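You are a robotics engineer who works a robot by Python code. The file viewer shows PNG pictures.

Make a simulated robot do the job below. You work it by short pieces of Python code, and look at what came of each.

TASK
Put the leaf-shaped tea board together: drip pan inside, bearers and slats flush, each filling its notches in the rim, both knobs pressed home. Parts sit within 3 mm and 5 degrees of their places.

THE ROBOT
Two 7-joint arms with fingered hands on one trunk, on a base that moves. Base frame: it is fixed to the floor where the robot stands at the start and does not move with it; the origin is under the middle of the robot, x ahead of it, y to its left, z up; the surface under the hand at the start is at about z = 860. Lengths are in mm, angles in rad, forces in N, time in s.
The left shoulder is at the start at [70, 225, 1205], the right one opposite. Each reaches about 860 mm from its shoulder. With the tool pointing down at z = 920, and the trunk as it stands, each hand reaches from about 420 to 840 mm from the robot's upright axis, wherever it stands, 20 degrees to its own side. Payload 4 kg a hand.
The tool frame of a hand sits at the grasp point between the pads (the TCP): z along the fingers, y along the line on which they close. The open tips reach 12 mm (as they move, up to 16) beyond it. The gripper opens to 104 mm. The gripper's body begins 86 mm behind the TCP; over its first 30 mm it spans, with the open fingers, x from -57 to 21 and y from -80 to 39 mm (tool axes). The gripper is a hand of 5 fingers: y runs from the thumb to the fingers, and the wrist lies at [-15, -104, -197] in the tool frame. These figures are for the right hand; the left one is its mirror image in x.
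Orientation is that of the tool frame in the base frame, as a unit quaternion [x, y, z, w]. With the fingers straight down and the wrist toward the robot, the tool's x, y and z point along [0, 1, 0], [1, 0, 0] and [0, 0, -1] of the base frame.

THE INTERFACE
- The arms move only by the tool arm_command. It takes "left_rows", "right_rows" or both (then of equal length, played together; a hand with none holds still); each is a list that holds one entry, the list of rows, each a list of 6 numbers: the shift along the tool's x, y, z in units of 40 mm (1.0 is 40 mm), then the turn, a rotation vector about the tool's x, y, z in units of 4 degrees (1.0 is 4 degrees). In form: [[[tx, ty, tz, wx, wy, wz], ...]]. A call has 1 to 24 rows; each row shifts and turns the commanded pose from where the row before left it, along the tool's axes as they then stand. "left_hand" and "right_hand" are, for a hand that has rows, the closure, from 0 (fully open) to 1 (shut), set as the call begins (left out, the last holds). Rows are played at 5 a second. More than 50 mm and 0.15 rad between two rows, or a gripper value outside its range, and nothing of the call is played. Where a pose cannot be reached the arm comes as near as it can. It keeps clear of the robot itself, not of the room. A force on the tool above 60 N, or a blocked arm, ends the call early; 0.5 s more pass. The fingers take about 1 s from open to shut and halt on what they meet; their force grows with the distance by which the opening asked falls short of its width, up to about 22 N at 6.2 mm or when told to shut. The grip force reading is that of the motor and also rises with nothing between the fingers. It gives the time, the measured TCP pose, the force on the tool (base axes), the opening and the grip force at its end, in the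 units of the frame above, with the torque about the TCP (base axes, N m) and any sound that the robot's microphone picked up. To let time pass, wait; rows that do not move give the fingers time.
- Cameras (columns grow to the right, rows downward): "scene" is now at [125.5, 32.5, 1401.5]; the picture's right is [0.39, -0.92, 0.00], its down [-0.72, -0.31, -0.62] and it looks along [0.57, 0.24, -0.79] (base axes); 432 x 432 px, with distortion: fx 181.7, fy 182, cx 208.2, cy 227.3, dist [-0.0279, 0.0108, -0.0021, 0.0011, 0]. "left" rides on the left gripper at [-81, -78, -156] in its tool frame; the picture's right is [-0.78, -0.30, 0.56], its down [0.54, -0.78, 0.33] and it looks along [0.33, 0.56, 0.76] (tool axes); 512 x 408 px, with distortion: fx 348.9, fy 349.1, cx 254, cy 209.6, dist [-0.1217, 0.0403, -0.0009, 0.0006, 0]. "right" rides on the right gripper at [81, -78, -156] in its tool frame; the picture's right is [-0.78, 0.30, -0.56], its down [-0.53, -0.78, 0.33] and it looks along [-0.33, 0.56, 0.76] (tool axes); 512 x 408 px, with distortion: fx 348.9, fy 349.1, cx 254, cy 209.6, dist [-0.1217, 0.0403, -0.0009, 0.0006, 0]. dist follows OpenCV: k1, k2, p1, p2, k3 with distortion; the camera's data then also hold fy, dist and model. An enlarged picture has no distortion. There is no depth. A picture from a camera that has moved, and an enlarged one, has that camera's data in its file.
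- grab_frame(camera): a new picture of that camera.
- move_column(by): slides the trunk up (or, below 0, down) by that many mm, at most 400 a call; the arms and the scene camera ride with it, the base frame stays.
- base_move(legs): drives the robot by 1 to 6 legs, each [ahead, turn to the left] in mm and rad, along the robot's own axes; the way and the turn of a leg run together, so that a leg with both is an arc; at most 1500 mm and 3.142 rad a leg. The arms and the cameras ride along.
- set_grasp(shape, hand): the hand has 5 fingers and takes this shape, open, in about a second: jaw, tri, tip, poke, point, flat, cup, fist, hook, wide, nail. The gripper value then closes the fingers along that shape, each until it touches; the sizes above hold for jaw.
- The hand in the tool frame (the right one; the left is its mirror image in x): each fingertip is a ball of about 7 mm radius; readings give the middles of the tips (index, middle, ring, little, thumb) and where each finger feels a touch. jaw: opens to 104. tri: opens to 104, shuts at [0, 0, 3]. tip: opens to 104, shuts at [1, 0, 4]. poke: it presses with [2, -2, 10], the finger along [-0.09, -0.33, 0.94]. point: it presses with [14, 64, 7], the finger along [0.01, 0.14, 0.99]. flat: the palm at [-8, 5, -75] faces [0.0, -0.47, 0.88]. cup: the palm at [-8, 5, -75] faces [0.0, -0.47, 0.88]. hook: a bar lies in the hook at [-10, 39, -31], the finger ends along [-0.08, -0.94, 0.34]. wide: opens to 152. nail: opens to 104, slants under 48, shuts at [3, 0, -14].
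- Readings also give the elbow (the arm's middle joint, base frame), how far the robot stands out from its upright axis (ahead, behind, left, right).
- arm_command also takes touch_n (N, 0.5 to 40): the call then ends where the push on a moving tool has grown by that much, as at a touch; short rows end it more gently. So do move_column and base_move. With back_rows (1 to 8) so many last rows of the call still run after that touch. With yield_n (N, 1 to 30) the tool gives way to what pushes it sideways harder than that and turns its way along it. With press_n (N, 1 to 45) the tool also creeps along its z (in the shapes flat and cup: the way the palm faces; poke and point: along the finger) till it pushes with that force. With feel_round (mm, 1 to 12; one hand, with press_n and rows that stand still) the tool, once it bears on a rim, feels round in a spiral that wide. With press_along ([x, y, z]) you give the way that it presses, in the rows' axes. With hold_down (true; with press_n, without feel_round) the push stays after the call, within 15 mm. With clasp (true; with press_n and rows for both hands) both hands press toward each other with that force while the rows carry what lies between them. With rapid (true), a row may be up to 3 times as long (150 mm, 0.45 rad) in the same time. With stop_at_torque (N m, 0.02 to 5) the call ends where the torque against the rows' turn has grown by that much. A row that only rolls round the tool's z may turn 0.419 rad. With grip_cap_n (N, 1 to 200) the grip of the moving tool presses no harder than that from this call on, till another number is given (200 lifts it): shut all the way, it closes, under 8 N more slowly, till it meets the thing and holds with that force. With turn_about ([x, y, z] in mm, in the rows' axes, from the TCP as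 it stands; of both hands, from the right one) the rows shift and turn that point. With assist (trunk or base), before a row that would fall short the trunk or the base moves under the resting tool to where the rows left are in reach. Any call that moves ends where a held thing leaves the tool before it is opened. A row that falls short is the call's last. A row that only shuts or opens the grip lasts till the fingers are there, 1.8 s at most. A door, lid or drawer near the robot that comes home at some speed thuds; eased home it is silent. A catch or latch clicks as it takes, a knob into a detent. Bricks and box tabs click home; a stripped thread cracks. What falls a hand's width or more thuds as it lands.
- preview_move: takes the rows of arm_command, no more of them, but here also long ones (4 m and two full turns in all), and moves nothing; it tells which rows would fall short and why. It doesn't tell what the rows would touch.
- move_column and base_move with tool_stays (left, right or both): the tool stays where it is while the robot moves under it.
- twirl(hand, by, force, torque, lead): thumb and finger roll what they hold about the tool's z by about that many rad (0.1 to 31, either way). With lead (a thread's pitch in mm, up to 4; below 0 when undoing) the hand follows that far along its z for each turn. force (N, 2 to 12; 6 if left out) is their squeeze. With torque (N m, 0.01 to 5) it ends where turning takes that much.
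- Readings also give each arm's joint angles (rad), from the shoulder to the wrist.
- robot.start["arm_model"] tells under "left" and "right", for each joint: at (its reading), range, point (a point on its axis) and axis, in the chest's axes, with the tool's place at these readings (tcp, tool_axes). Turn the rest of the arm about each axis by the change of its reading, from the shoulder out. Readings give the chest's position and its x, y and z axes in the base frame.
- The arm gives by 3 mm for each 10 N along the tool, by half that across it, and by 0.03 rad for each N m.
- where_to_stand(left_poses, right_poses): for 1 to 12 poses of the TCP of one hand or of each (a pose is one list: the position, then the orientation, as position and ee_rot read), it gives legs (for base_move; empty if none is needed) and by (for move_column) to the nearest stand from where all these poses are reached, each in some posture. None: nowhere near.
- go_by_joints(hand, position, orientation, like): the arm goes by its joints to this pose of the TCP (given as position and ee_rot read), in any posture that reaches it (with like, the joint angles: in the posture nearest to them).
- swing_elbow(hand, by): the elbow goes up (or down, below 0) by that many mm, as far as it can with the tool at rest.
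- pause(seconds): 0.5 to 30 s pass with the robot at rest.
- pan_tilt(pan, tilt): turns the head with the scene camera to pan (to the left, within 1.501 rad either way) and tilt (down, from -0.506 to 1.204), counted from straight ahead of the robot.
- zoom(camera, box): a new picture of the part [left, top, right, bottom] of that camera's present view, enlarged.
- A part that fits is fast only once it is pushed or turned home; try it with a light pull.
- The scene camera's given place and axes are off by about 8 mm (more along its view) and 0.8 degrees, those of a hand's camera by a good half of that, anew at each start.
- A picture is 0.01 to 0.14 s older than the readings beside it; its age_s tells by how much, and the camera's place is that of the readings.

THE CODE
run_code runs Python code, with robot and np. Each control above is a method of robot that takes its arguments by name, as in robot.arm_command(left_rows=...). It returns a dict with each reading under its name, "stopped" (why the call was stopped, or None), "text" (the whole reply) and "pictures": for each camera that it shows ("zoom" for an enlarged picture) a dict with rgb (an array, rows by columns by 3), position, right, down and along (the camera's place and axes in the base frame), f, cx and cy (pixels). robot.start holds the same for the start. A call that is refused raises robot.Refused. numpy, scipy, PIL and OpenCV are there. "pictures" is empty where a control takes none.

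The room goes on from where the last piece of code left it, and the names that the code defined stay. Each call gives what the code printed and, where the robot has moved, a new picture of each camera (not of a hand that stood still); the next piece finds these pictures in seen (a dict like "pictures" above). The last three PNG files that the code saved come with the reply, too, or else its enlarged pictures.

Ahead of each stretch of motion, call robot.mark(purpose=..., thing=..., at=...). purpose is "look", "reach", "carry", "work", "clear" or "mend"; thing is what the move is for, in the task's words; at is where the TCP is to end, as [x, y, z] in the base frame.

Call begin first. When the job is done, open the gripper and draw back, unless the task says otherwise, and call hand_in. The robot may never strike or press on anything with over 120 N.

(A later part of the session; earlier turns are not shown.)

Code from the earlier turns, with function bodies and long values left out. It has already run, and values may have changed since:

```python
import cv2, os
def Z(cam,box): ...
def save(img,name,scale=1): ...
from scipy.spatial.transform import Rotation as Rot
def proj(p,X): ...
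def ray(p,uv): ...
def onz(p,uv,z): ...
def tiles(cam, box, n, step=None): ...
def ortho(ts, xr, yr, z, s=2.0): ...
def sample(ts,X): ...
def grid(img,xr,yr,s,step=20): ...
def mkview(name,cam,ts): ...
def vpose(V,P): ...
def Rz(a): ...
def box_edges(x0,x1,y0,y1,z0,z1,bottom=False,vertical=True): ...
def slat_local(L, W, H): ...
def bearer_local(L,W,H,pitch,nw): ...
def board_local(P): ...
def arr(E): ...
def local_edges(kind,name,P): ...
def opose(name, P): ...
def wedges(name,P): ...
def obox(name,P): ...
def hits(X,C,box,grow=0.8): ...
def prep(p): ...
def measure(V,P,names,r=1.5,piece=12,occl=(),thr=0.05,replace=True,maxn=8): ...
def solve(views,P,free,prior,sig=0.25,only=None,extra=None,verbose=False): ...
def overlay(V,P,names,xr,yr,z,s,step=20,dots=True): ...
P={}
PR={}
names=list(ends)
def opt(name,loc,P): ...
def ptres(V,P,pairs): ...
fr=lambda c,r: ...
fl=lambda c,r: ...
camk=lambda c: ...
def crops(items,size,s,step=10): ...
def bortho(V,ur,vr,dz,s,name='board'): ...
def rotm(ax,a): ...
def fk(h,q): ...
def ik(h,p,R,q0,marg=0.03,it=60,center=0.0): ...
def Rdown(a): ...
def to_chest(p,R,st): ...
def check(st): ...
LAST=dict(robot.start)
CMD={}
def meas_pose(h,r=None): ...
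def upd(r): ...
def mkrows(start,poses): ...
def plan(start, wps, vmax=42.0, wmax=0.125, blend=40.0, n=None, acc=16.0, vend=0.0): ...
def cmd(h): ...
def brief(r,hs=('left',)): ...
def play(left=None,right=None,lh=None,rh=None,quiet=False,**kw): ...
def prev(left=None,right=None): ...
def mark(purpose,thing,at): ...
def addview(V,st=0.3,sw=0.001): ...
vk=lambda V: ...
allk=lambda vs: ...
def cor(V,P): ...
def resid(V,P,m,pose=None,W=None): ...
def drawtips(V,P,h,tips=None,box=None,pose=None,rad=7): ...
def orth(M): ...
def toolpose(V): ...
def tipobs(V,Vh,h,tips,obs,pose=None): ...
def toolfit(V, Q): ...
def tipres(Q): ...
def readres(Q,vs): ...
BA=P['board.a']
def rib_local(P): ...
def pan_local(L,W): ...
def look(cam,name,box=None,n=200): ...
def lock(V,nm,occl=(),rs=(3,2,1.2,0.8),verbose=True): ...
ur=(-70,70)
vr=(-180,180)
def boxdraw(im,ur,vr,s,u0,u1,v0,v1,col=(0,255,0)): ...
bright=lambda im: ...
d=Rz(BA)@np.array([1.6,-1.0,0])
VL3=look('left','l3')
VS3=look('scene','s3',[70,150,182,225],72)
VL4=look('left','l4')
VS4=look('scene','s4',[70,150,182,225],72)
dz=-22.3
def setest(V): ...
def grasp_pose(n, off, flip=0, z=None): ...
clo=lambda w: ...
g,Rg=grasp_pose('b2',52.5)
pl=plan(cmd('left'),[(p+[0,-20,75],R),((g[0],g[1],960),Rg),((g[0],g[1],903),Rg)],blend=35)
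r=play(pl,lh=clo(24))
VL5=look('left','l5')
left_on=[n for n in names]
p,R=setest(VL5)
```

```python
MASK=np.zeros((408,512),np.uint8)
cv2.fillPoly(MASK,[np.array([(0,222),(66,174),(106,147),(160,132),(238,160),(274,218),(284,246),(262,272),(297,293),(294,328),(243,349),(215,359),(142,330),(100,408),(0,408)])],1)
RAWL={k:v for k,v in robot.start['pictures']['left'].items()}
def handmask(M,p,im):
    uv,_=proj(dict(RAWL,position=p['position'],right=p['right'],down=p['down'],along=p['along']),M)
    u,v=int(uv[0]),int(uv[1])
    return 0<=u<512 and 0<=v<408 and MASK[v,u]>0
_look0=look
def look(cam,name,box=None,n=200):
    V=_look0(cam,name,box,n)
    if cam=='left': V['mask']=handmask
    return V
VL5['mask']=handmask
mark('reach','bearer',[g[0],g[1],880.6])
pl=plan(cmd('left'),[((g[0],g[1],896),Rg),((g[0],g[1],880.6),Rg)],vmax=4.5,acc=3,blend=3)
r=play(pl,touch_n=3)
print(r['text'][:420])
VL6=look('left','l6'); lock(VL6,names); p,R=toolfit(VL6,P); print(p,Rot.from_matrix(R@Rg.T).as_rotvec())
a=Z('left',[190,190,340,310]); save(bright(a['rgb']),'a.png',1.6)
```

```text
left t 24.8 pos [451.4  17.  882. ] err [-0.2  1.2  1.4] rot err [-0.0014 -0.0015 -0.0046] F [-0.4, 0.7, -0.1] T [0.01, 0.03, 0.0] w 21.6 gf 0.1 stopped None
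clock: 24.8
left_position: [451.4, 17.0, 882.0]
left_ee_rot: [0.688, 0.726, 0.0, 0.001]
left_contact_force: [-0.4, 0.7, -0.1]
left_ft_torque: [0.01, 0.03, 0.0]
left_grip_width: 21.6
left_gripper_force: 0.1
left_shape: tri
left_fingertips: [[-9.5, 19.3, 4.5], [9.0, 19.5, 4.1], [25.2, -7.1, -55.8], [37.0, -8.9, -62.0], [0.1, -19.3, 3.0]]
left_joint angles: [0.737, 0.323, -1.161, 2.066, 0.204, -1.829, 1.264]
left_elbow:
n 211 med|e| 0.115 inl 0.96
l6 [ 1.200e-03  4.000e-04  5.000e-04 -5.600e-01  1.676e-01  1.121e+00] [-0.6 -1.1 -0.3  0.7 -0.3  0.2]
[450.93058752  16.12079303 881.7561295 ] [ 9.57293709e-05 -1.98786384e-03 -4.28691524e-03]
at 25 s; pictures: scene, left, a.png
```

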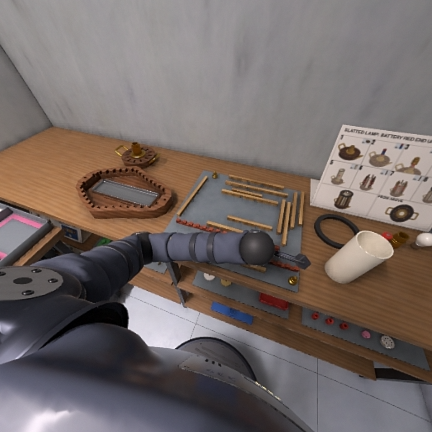

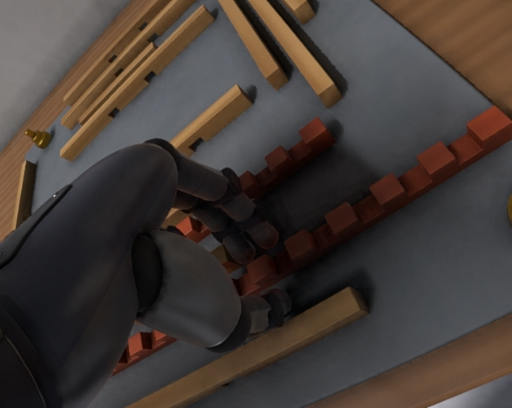

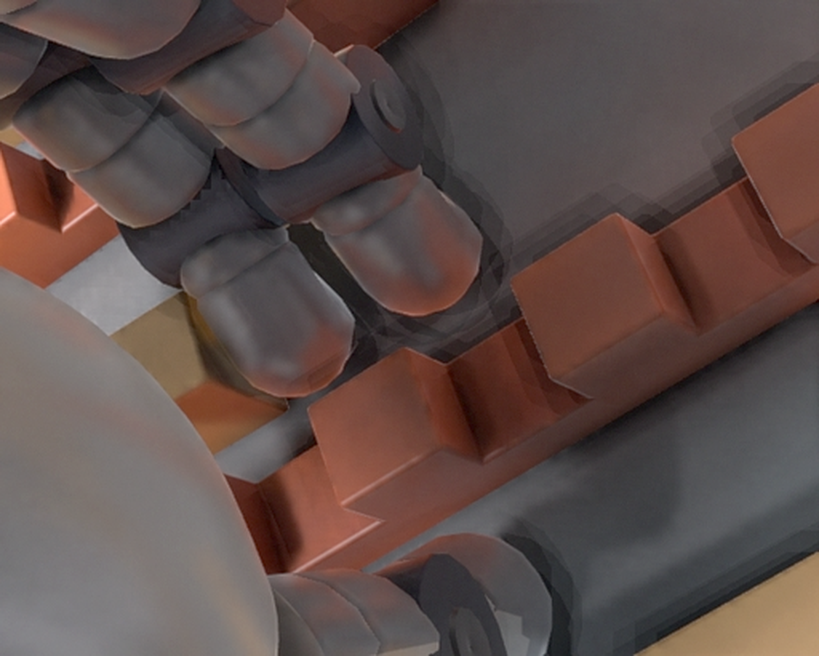

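```python
p,R=cmd('left'); p=p+[0.5,0,-1.0]
r=play([(p,R)]*3,lh=1.0)
print(r['text'][:520])
mark('carry','bearer',p+[0,0,30])
r=play(plan(cmd('left'),[(p+[0,0,30],R)],vmax=12,acc=5))
print(r['text'][:520])
VL7=look('left','l7'); others=[n for n in names if n!='b2']; lock(VL7,others); p7,R7=toolfit(VL7,P); print(p7,Rot.from_matrix(R7@Rg.T).as_rotvec())
VS7=look('scene','s7',[150,170,315,300],72); lock(VS7,others)
```

```text
left t 25.9 pos [451.3  15.8 880.7] err [-0.8  0.   1.1] rot err [-0.0014 -0.0015 -0.0046] F [0.3, 0.7, 1.6] T [0.03, -0.02, -0.01] w 7.1 gf 21.4 stopped None
clock: 25.9
left_position: [451.3, 15.8, 880.7]
left_ee_rot: [0.688, 0.726, 0.0, 0.001]
left_contact_force: [0.3, 0.7, 1.6]
left_mean force: [-0.61, 0.26, 2.05]
left_ft_torque: [0.03, -0.02, -0.01]
left_grip_width: 7.1
left_gripper_force: 21.4
left_shape: tri
left_fingertips: [[-8.2, 11.2, 3.1], [7.8, 11.0, 3.4], [25.3, -7.2, -57.1], [35.4, -7.5, -63.1], [0.1, -11.1, 2.9]]
left_touch: [[-8.1, 6.4, 4.4], [8.0, 6.5, 3.9], -, -, [0.1, -5.8, 2.8]]
left_joint angles: [0.737, 0.323, -1.159, 2.063, 0.204, -1.826, 1.262]
l
left t 27.4 pos [452.1  14.9 910.8] err [-0.  -0.9  1.2] rot err [-0.0027 -0.0029 -0.0074] F [-1.2, -0.5, -1.1] T [0.0, -0.01, -0.01] w 5.4 gf 21.5 stopped None
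clock: 27.4
left_position: [452.1, 14.9, 910.8]
left_ee_rot: [0.689, 0.725, 0.0, 0.002]
left_contact_force: [-1.2, -0.5, -1.1]
left_ft_torque: [0.0, -0.01, -0.01]
left_grip_width: 5.4
left_gripper_force: 21.5
left_shape: tri
left_fingertips: [[-8.9, 10.8, 3.8], [6.9, 11.2, 4.2], [25.0, -4.5, -64.9], [37.1, -5.2, -70.2], [-0.9, -9.8, 2.3]]
left_touch: [[-8.9, 7.0, 4.7], [6.1, 7.0, 3.7], -, -, [-1.0, -4.9, 2.6]]
left_joint angles: [0.773, 0.298, -1.117, 2.098, 0.244, -1.902, 1.243]
left_elbow: [297.9, 303.8, 984.0]
r
n 204 med|e| 0.129 inl 0.98
l7 [ 1.400e-03  3.000e-04 -5.000e-04 -4.809e-01  1.276e-01 -1.830e-02] [-0.3  0.6 -0.5  1.   0.4  1.4]
[451.87688098  15.36569156 910.42716284] [-0.00071998 -0.00204798 -0.00472633]
n 408 med|e| 0.090 inl 0.95
s7 [ 0.000e+00  1.000e-04 -1.000e-04 -4.280e-02 -7.700e-03  3.764e-01] []
at 27 s; pictures: scene, left, 226_zoom.png, 227_zoom.png, 228_zoom.png
```

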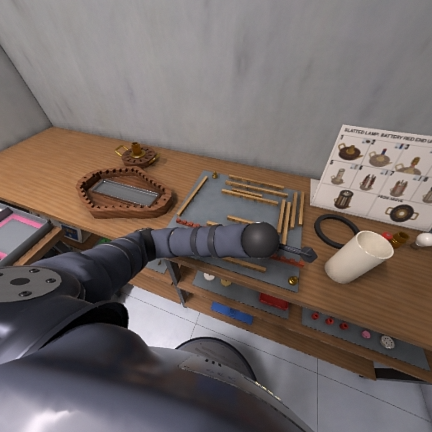

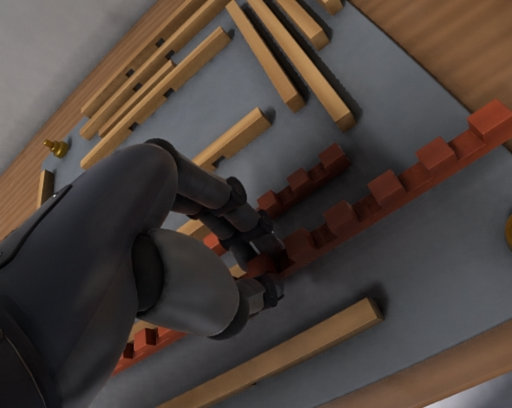

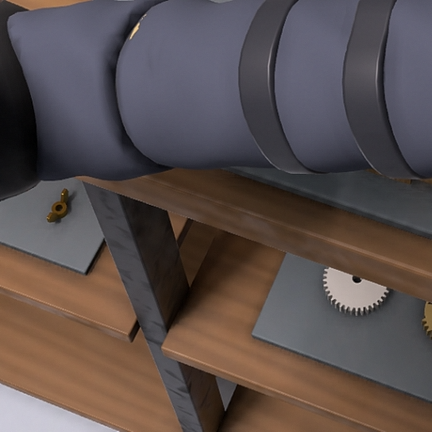

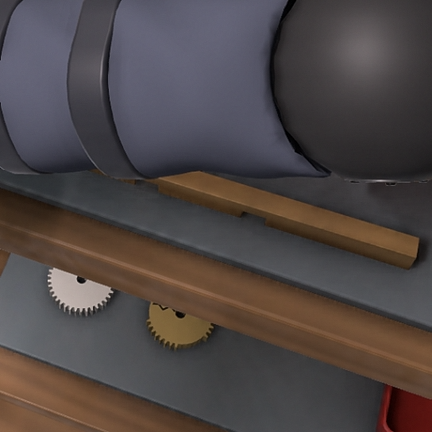

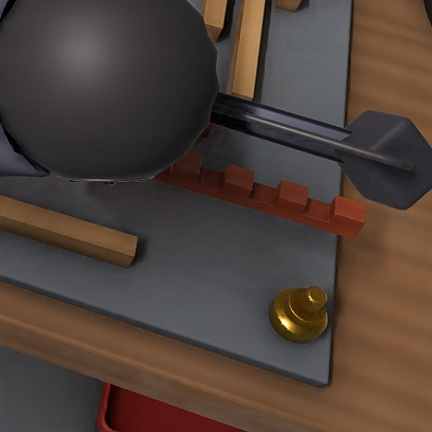

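```python
def setobj(n,o,R):
    a,pp,rr=Rot.from_matrix(R).as_euler('ZYX')
    P.update({n+'.x':o[0],n+'.y':o[1],n+'.z':o[2],n+'.a':a,n+'.p':pp,n+'.r':rr})
def rel(T,O): return T[1].T@(O[0]-T[0]),T[1].T@O[1]
def comp(T,O): return T[0]+T[1]@O[0],T[1]@O[1]
def inv(T): return -T[1].T@T[0],T[1].T
def fitobj(n,vs,rs=(3,2,1.2,0.8),sp=1.5,sa=(0.02,0.02,0.05),keys='xyzapr',occl=(),verbose=True):
    ks=[n+'.'+k for k in keys]; s=dict(x=sp,y=sp,z=sp,a=sa[0],p=sa[1],r=sa[2])
    pr={k:(P[k],s[k[-1]]) for k in ks}
    for r in rs:
        for V in vs: measure(V,P,[n],r=r,piece=8,maxn=24,occl=occl)
        sd=solve(vs,P,ks,pr,sig=max(0.15,r*0.15),only=[n],verbose=verbose and r==rs[-1])
    if verbose: print(n,[(k[-1],round(P[k],4 if k[-1] in 'apr' else 2),round(float(sd[k]),4 if k[-1] in 'apr' else 2)) for k in ks])
    return sd
def camov(V,names_,box=None,s=2.0,gamma=True):
    # undistorted picture of the view with the model drawn in
    ts=cor(V,P); pos,R=vpose(V,P); raw=robot.start['pictures'][V['cam']]
    box=box or [0,0,raw['rgb'].shape[1],raw['rgb'].shape[0]]
    u=np.arange(box[0],box[2],1/s);v=np.arange(box[1],box[3],1/s);U,W=np.meshgrid(u,v)
    pc=dict(raw,position=pos,right=R[:,0],down=R[:,1],along=R[:,2])
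    img=sample(ts,pos+300*ray(pc,np.stack([U,W],-1)))
    if gamma: img=bright(img)
    ov=img.copy()
    for n in names_:
        for A,B,n1,n2 in wedges(n,P):
            w=pos-A
            if max(w@n1,w@n2)<0: continue
            uv,z=proj(pc,A+np.linspace(0,1,12)[:,None]*(B-A)); uv=(uv-box[:2])*s
            if z.min()<20 or np.abs(uv).max()>1e4: continue
            cv2.polylines(ov,[(uv*16).astype(np.int32)],False,(0,255,0) if n=='board' else (0,255,255),1,cv2.LINE_AA,4)
    return cv2.addWeighted(img,0.5,ov,0.5,0)
T6=toolfit(VL6,P); T6=(T6[0]+[0.4,0,-1],T6[1])
HOLD=rel(T6,opose('b2',P))
setobj('b2@7',*comp(toolfit(VL7,P),HOLD))
print([round(P['b2@7.'+k],3) for k in 'xyzapr'])
fitobj('b2@7',[VL7,VS7],rs=(4,3,2,1.2,0.8))
save(camov(VL7,['b2@7'],[60,80,512,408],2.4),'a.png')
```

```text
[np.float64(449.146), np.float64(67.416), np.float64(913.521), np.float64(-1.513), np.float64(-0.001), np.float64(0.0)]
n 85 med|e| 0.086 inl 0.92
b2@7 [('x', 450.53, 0.37), ('y', 67.2, 0.12), ('z', 913.38, 0.72), ('a', -1.5218, 0.0028), ('p', -0.0282, 0.0053), ('r', -0.0772, 0.0083)]
at 27 s; pictures: a.png
```

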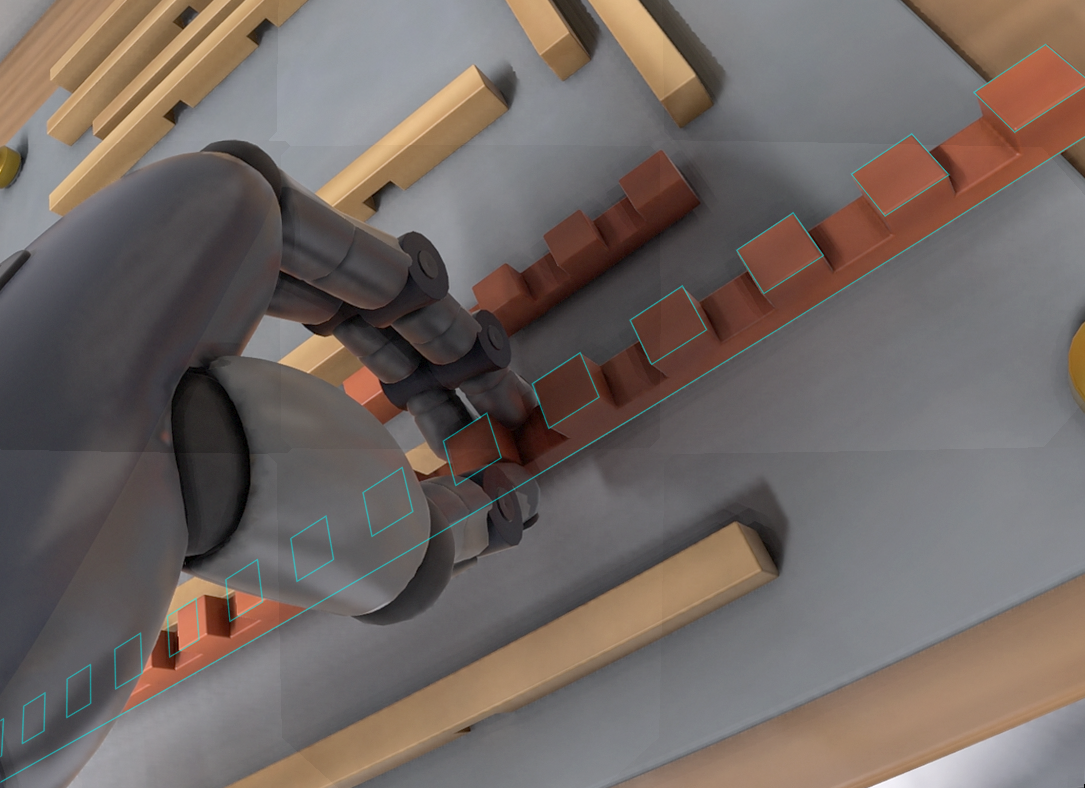

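```python
HOLD=rel(toolfit(VL7,P),opose('b2@7',P))
setest(VL7)
def bpose(u,v,dz,a,pitch=0,roll=0):
    o,R=opose('board',P); return o+R@np.array([u,v,dz]),R@Rot.from_euler('ZYX',[a,pitch,roll]).as_matrix()
def tool_for(O): return comp(O,inv(HOLD))
def report(n,tgt,L):
    # end offsets of the part's underside against the target, in the target's axes
    o,R=opose(n,P); d,Rr=rel(tgt,(o,R)); H=P['H']
    e=[d+Rr@np.array([s*L/2,0,-H]) - np.array([s*L/2,0,0]) for s in (-1,1)]
    print(' -x end (along, across, bottom height)',np.round(e[0],2),' +x end',np.round(e[1],2),' yaw,pitch,roll',np.round(Rot.from_matrix(Rr).as_euler('ZYX'),4))
    return e
TG=bpose(30,0,0,-np.pi/2)
T=tool_for(bpose(30,0,P['H']+9,-np.pi/2)); print(T[0],Rot.from_matrix(T[1]@Rdown(BA).T).as_rotvec())
p,R=cmd('left')
mark('carry','bearer',T[0])
pl=plan(cmd('left'),[(p+[0,0,45],R),((T[0][0],T[0][1],p[2]+45),T[1]),T],vmax=36,acc=8,blend=30)
prev(pl)
r=play(pl); print(r['text'][:450])
VL8=look('left','l8'); VS8=look('scene','s8',[70,150,182,225],72)
lock(VL8,['board']);lock(VS8,['board'])
setobj('b2@8',*comp(toolfit(VL8,P),HOLD)); report('b2@8',TG,380)
fitobj('b2@8',[VL8],rs=(2,1.2,0.8)); report('b2@8',TG,380)
fitobj('b2@8',[VL8,VS8],rs=(2,1.2,0.8)); report('b2@8',TG,380)
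save(camov(VL8,['b2@8','board'],[60,20,512,408],2.2),'a.png')
save(camov(VS8,['b2@8','board'],[72,155,180,222],10),'b.png')
```

```text
[560.27222609 564.65201776 925.60117713] [ 0.03134318 -0.0776829   0.0055949 ]
every row is in reach
left fingertips at the last pose, as now bent (base frame): [[571.0, 558.0, 921.0], [570.0, 574.0, 922.0], [548.0, 589.0, 990.0], [547.0, 600.0, 995.0], [549.0, 564.0, 921.0]]
left t 32.2 pos [559.  565.3 924.1] err [-1.3  0.6 -1.5] rot err [-0.0097  0.0046  0.0022] F [0.4, 0.4, -0.6] T [0.0, -0.02, 0.03] w 2.7 gf 9.7 stopped None
clock: 32.2
left_position: [559.0, 565.3, 924.1]
left_ee_rot: [0.685, 0.728, 0.033, 0.019]
left_contact_force: [0.4, 0.4, -0.6]
left_ft_torque: [0.0, -0.02, 0.03]
left_grip_width: 2.7
left_gripper_force: 9.7
left_shape: tri
left_fingertips: [[-9.8, 8.7, 4.3], [10.2, 12.9, 5.4], [24.9, -3.5, -65.2], [37.1, -5.2, -70.2], [-0.4, 1.7, -1.9]]
left_touch: [[-5.5, 8.8, 5.4], [8.1, 11.7, 10.0], -, -, [-0.6, 4.5, 5.4]]
left_joint angles: [0.469, 1.292, -0
n 17 med|e| 0.142 inl 0.82
l8 [ 1.000e-04 -2.000e-04 -1.200e-03 -9.005e-01 -3.895e-01 -5.592e-01] [ 1.   0.1  0.4  0.5 -0.3 -0. ]
n 113 med|e| 0.099 inl 0.98
s8 [-3.000e-04  3.000e-04 -1.000e-04 -2.085e-01 -1.554e-01 -1.639e-01] []
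 -x end (along, across, bottom height) [-0.63 -1.02  5.78]  +x end [-0.65 -0.18  9.01]  yaw,pitch,roll [ 0.0022 -0.0085 -0.0044]
n 34 med|e| 0.196 inl 0.71
b2@8 [('x', 559.25, 0.61), ('y', 617.99, 0.35), ('z', 928.8, 1.07), ('a', -1.5226, 0.0064), ('p', 0.0007, 0.011), ('r', -0.021, 0.0162)]
 -x end (along, across, bottom height) [-1.6   1.47  7.83]  +x end [-1.6  -0.25  7.57]  yaw,pitch,roll [-0.0045  0.0007 -0.021 ]
n 121 med|e| 0.286 inl 0.60
b2@8 [('x', 559.82, 0.18), ('y', 618.53, 0.19), ('z', 928.29, 0.2), ('a', -1.514, 0.0011), ('p', 0.0136, 0.0011), ('r', -0.0591, 0.01)]
 -x end (along, across, bottom height) [-2.28 -0.14  9.81]  +x end [-2.32  1.4   4.64]  yaw,pitch,roll [ 0.0041  0.0136 -0.0591]
at 32 s; pictures: scene, left, a.png, b.png
```

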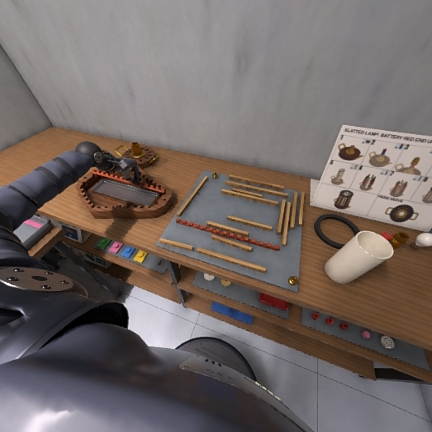

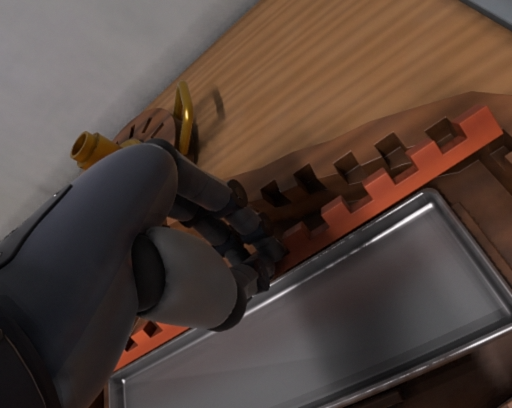

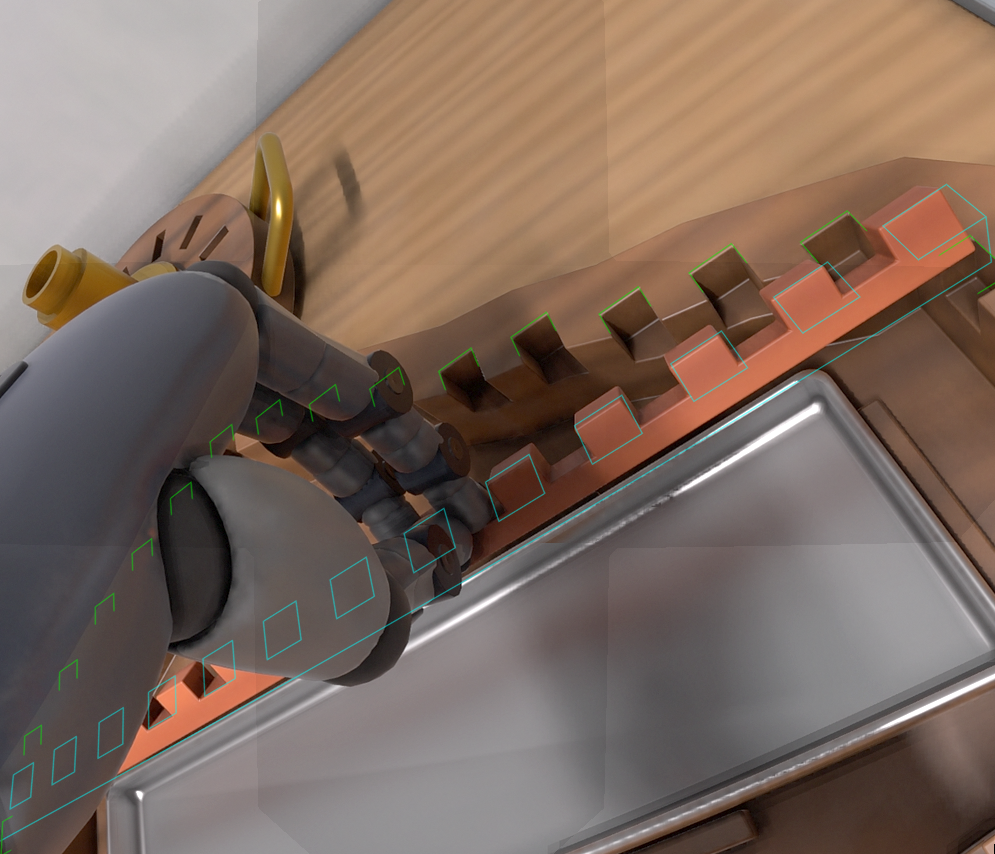

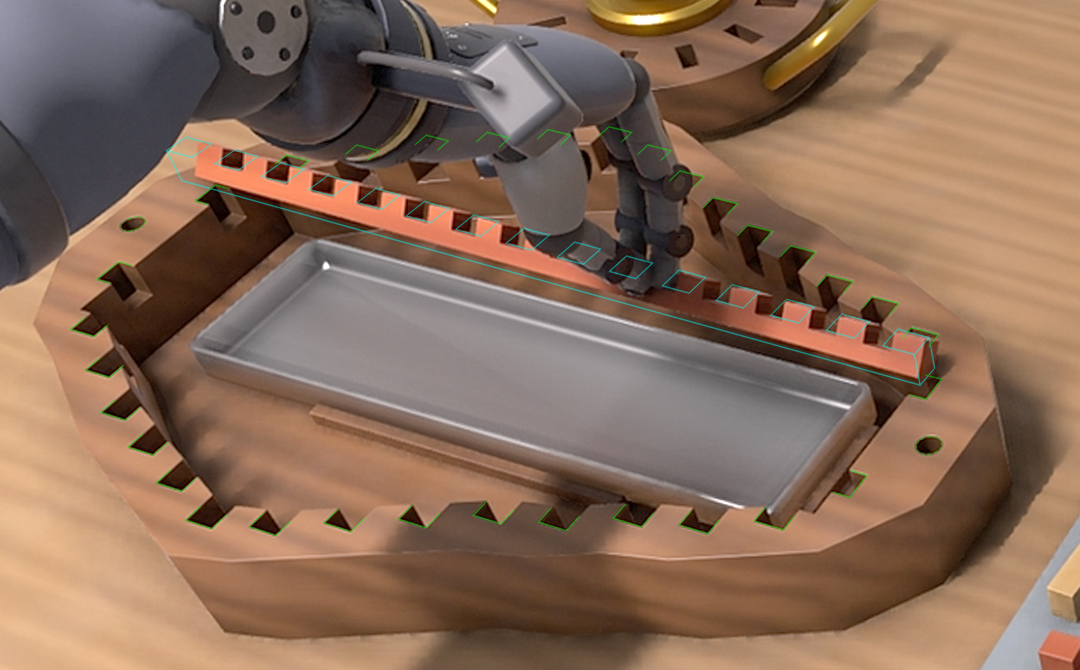

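```python
print(LAST['text'][:330])
res=[]
for rr in (-0.6,-0.9,-1.2,-1.5):
  for dz_ in (8,12,16):
   for du in (34,39,44):
    o,R=bpose(du,0,dz_,-np.pi/2,0.0,rr); setobj('b2@8',o,R)
    for r_ in (3,1.8,1.0):
        for V in (VL8,VS8): measure(V,P,['b2@8'],r=r_,piece=12,maxn=12)
        ks=['b2@8.'+k for k in 'xyzapr']
        solve([VL8,VS8],P,ks,{k:(P[k],dict(x=3,y=3,z=3,a=.02,p=.02,r=.2)[k[-1]]) for k in ks},sig=0.15*r_+0.05,only=['b2@8'])
    e=np.concatenate([resid(V,P,m) for V in (VL8,VS8) for m in V['meas'] if m['name']=='b2@8'])
    res.append((int((np.abs(e)<0.25).sum()),len(e),[P[k] for k in ks]))
res.sort(key=lambda t:-t[0])
for t in res[:5]: print(t[0],t[1],np.round(t[2],3))
P.update(zip(ks,res[0][2])); fitobj('b2@8',[VL8,VS8],rs=(1.2,0.8))
d,Rr=rel(opose('board',P),opose('b2@8',P)); print(d,Rot.from_matrix(Rr).as_euler('ZYX'))
for s in (-190,190): print([np.round(d+Rr@np.array([s,y,z]),1).tolist() for y in (-6,6) for z in (0,-15.3)])
save(camov(VL8,['b2@8','board'],[200,60,512,330],3.2),'a.png')
save(camov(VS8,['b2@8','board'],[72,155,180,222],10),'b.png')
```

```text
clock: 32.2
left_position: [559.0, 565.3, 924.1]
left_ee_rot: [0.685, 0.728, 0.033, 0.019]
left_contact_force: [0.4, 0.4, -0.6]
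left_ft_torque: [0.0, -0.02, 0.03]
left_grip_width: 2.7
left_gripper_force: 9.7
left_shape: tri
left_fingertips: [[-9.8, 8.7, 4.3], [10.2, 12.9, 5.4], [24.9, -3.5, -65.2], [37.1, -5.2, -70.2], [-0.4, 1.
43 71 [ 5.61067e+02  6.18857e+02  9.19849e+02 -1.50900e+00  1.80000e-02
 -6.81000e-01]
43 73 [ 5.72715e+02  6.19648e+02  9.20153e+02 -1.52200e+00  6.00000e-03
 -6.35000e-01]
36 61 [ 5.73155e+02  6.19175e+02  9.19700e+02 -1.51700e+00  1.20000e-02
 -6.54000e-01]
35 58 [ 5.70994e+02  6.19829e+02  9.21695e+02 -1.53000e+00  0.00000e+00
 -6.30000e-01]
35 57 [ 5.71934e+02  6.16873e+02  9.20748e+02 -1.51600e+00  1.30000e-02
 -7.08000e-01]
n 78 med|e| 0.221 inl 0.74
b2@8 [('x', 561.35, 0.36), ('y', 618.85, 0.18), ('z', 919.68, 0.37), ('a', -1.51, 0.0026), ('p', 0.0167, 0.0026), ('r', -0.6752, 0.0186)]
[33.07934468  2.33277413 13.89294419] [-1.56269691  0.01674119 -0.67517972]
[[26.9, 192.2, 20.8], [17.3, 192.3, 8.9], [36.2, 192.4, 13.3], [26.7, 192.5, 1.4]]
[[29.9, -187.7, 14.5], [20.4, -187.6, 2.5], [39.3, -187.5, 7.0], [29.7, -187.4, -5.0]]
at 32 s; pictures: a.png, b.png
```

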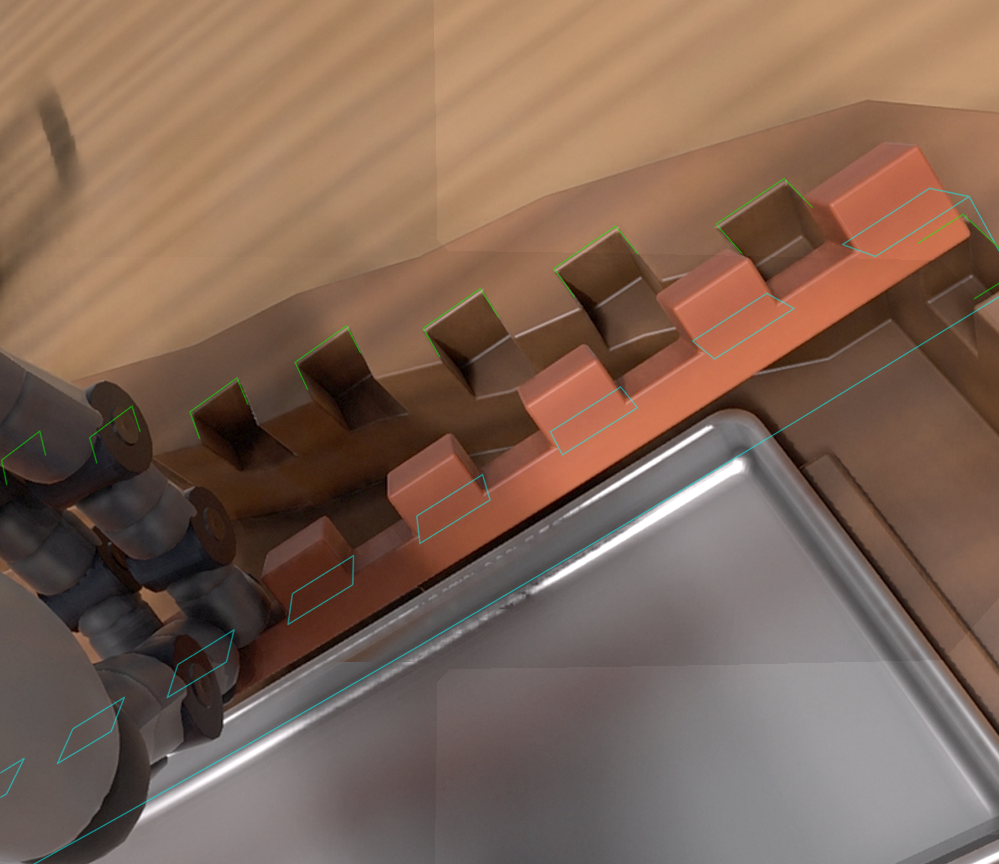

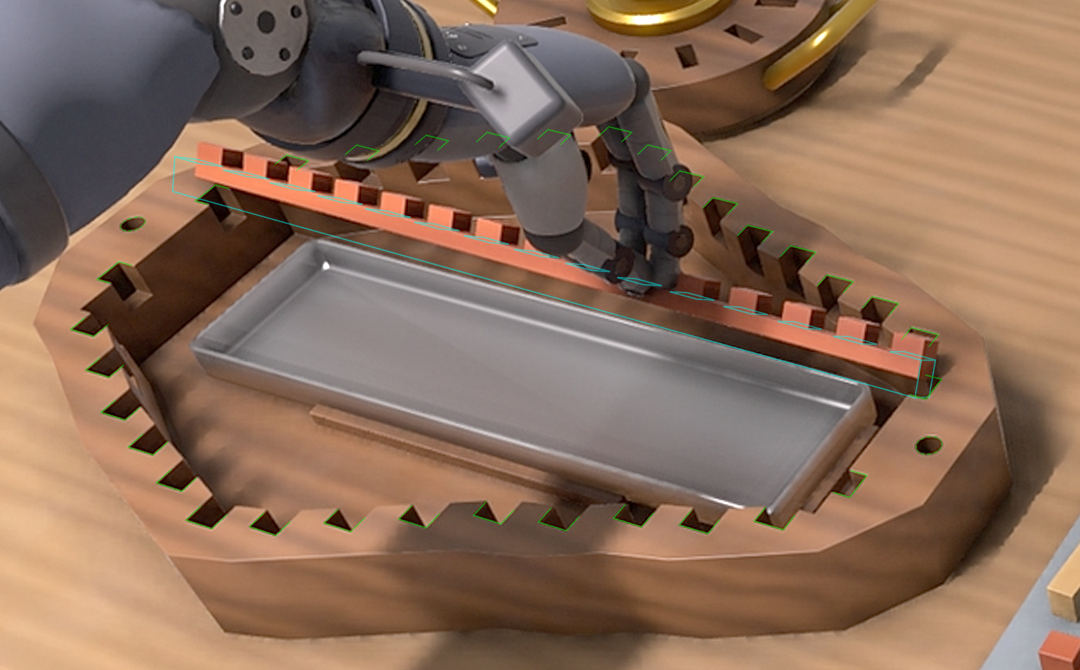

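```python
def pixray(V,box,s,px):
    pos,R=vpose(V,P); raw=robot.start['pictures'][V['cam']]
    pc=dict(raw,position=pos,right=R[:,0],down=R[:,1],along=R[:,2])
    return pos,ray(pc,np.array(box[:2])+np.array(px,float)/s)
def pnp(n,obs,prior=None):
    ks=[n+'.'+k for k in 'xyzapr']
    def ex(Q):
        out=[]
        for loc,(pos,d) in obs:
            v=opt(n,loc,Q)-pos; out.append((v-d*(v@d))/0.4)
        return np.concatenate(out)
    for _ in range(3): solve([],P,ks,prior or {},extra=ex)
    print('pnp res',np.round(np.linalg.norm((ex(P)*0.4).reshape(-1,3),axis=1),1))
bl=[200,60,512,330];bs=[72,155,180,222]
obs=[(l,pixray(VL8,bl,3.2,px)) for l,px in [((190,-6,-15.3),(968,237)),((190,-6,0),(918,146)),((190,6,0),(886,143)),((175.5,-6,0),(829,206)),((162.5,-6,0),(748,257)),((149.5,-6,0),(673,306)),((136.5,-6,0),(591,346)),((123.5,-6,0),(527,394)),((110.5,-6,0),(452,436))]]
obs+=[(l,pixray(VS8,bs,10,px)) for l,px in [((-190,-6,0),(198,143)),((-190,-6,-15.3),(196,176)),((190,-6,0),(925,338)),((190,-6,-15.3),(918,377))]]
pnp('b2@8',obs)
fitobj('b2@8',[VL8,VS8],rs=(1.2,0.8))
d,Rr=rel(opose('board',P),opose('b2@8',P)); print(d,Rot.from_matrix(Rr).as_euler('ZYX'))
for s in (-190,190): print([np.round(d+Rr@np.array([s,y,z]),1).tolist() for y in (-6,6) for z in (0,-15.3)])
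d,Rr=rel(toolfit(VL8,P),opose('b2@8',P)); print('in tool',[np.round(d+Rr@np.array([52,y,z]),1).tolist() for y in (-6,6) for z in (0,-15.3)])
save(camov(VL8,['b2@8','board'],bl,3.2),'a.png')
save(camov(VS8,['b2@8','board'],bs,10),'b.png')
```

```text
pnp res [0.9 0.4 0.3 0.4 0.2 0.5 1.5 1.5 1.7 0.8 0.3 1.2 1.4]
n 98 med|e| 0.229 inl 0.76
b2@8 [('x', 572.27, 0.16), ('y', 620.75, 0.16), ('z', 920.64, 0.21), ('a', -1.5266, 0.0008), ('p', -0.0044, 0.0009), ('r', -0.7258, 0.0141)]
[44.08571154  3.6595839  14.85217741] [-1.57929396 -0.00442524 -0.72577335]
[[41.2, 193.7, 18.0], [31.1, 193.7, 6.5], [50.2, 193.6, 10.0], [40.0, 193.6, -1.4]]
[[38.0, -186.3, 19.7], [27.8, -186.2, 8.2], [47.0, -186.4, 11.7], [36.8, -186.4, 0.3]]
in tool [[2.6, 10.5, 0.4], [2.5, -0.5, 11.1], [2.3, 18.8, 9.0], [2.2, 7.8, 19.7]]
at 32 s; pictures: a.png, b.png
```

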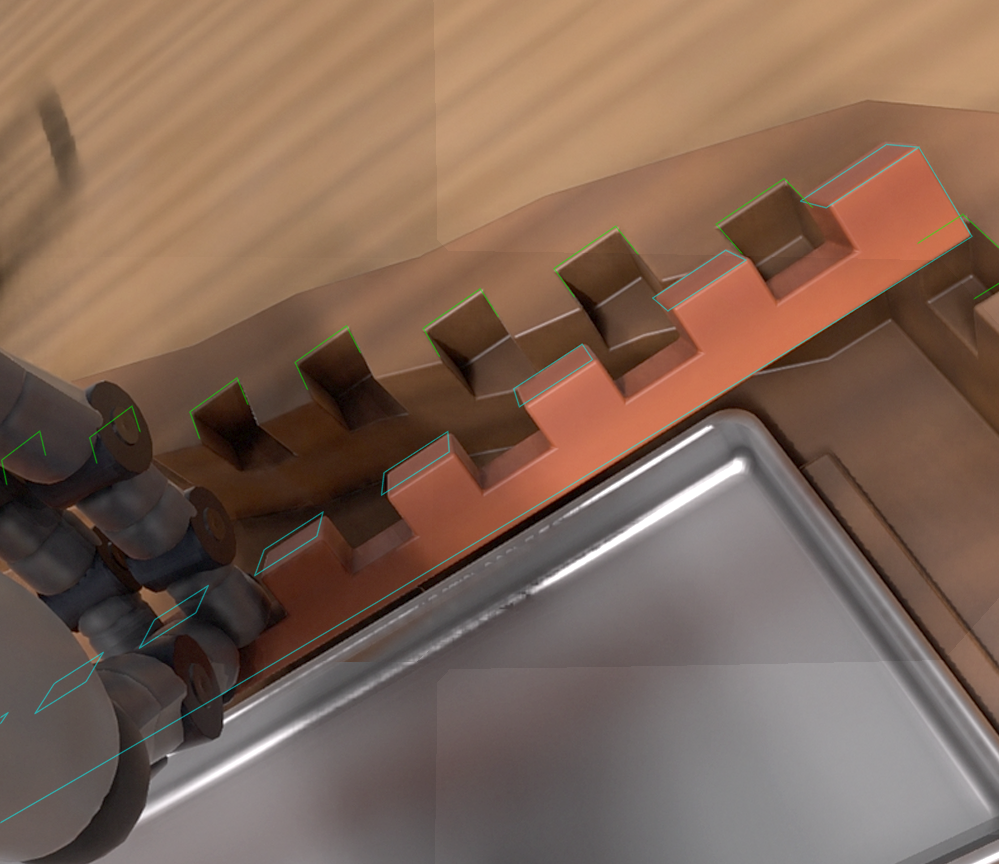

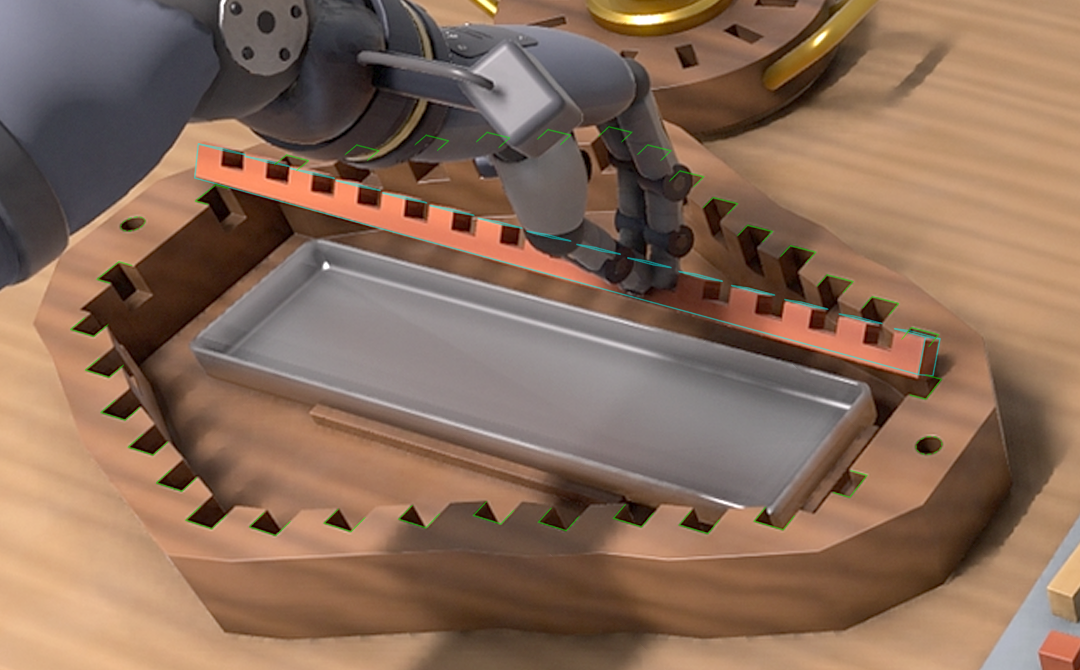

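```python
def joint(n,vs,static=['board'],rs=(1.5,1.0,0.7),sp=2,sa=(0.02,0.02,0.1),verbose=True,extra=None):
    ks=[n+'.'+k for k in 'xyzapr']; s=dict(x=sp,y=sp,z=sp,a=sa[0],p=sa[1],r=sa[2])
    pr=dict(PR); pr.update({k:(P[k],s[k[-1]]) for k in ks})
    for r in rs:
        for V in vs: measure(V,P,[n],r=r,piece=8,maxn=30); measure(V,P,static,r=min(r,1.0),piece=6,occl=[n] if abs(P[n+'.r'])<0.2 else [])
        sd=solve(vs,P,ks+allk(vs),pr,sig=max(0.15,r*0.15),only=[n]+static,verbose=verbose and r==rs[-1],extra=lambda Q:np.concatenate([readres(Q,vs)]+([extra(Q)] if extra else [])))
    if verbose: print(n,[(k[-1],round(P[k],4 if k[-1] in 'apr' else 2),round(float(sd[k]),4 if k[-1] in 'apr' else 2)) for k in ks],[(V['name'],m['name'],len(m['I']),round(float(np.median(np.abs(resid(V,P,m)))),2)) for V in vs for m in V['meas'] if m['name'] in [n]+static])
    return sd
best=None
o0,R0=opose('b2@8',P); keep={k:P[k] for k in allk([VL8,VS8])}
for dd in (-2,0,2,4):
  for dr in (-0.1,0.05):
    P.update(keep)
    v=vpose(VS8,P)[0]-o0; v/=np.linalg.norm(v)
    setobj('b2@8',o0+dd*v,R0@Rot.from_rotvec([dr,0,0]).as_matrix()); joint('b2@8',[VL8,VS8],rs=(2,1.5,1,0.7),verbose=False)
    e=np.concatenate([resid(V,P,m) for V in (VL8,VS8) for m in V['meas'] if m['name']=='b2@8']); sc=int((np.abs(e)<0.2).sum())
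    d,Rr=rel(opose('board',P),opose('b2@8',P)); print(dd,dr,sc,len(e),np.round(d,1),np.round(Rot.from_matrix(Rr).as_euler('ZYX'),3))
    if best is None or sc>best[0]: best=(sc,dict(P))
P.update(best[1]); joint('b2@8',[VL8,VS8],rs=(0.7,))
d,Rr=rel(opose('board',P),opose('b2@8',P))
for s in (-190,190): print([np.round(d+Rr@np.array([s,y,z]),1).tolist() for y in (-6,6) for z in (0,-15.3)])
d,Rr=rel(toolfit(VL8,P),opose('b2@8',P)); print('in tool',[np.round(d+Rr@np.array([52,y,z]),1).tolist() for y in (-6,6) for z in (0,-15.3)])
save(camov(VL8,['b2@8','board'],bl,3.2),'a.png')
a=Z('left',[215,215,315,295]); save(bright(a['rgb']),'b.png',1.6)
a=Z('scene',[120,168,150,198]); save(bright(a['rgb']),'c.png',1.6)
```

```text
-2 -0.1 46 107 [44.1  3.7 14.9] [-1.578 -0.004 -0.716]
-2 0.05 57 105 [44.8  5.  13.6] [-1.58   0.003 -0.673]
0 -0.1 47 107 [44.1  3.7 14.9] [-1.578 -0.004 -0.715]
0 0.05 62 104 [43.7  3.5 14.9] [-1.583  0.    -0.679]
2 -0.1 48 106 [44.1  3.6 14.9] [-1.579 -0.004 -0.717]
2 0.05 59 104 [43.6  3.5 15. ] [-1.582  0.    -0.679]
4 -0.1 50 107 [42.4  1.9 16.6] [-1.581 -0.007 -0.716]
4 0.05 49 108 [42.3  1.9 16.9] [-1.581 -0.007 -0.688]
n 270 med|e| 0.118 inl 0.87
b2@8 [('x', 571.9, 0.22), ('y', 620.57, 0.19), ('z', 920.67, 0.24), ('a', -1.5297, 0.0011), ('p', 0.0003, 0.0011), ('r', -0.6641, 0.0151)] [('l8', 'b2@8', 29, 0.23), ('l8', 'board', 23, 0.08), ('s8', 'b2@8', 80, 0.15), ('s8', 'board', 138, 0.09)]
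[[41.2, 193.5, 18.6], [31.8, 193.6, 6.6], [50.6, 193.4, 11.2], [41.2, 193.5, -0.8]]
[[36.8, -186.4, 18.5], [27.3, -186.3, 6.5], [46.2, -186.5, 11.1], [36.8, -186.4, -0.9]]
in tool [[2.4, 9.8, 1.0], [2.4, -0.5, 12.3], [2.1, 18.6, 9.1], [2.1, 8.3, 20.4]]
at 32 s; pictures: a.png, b.png, c.png
```

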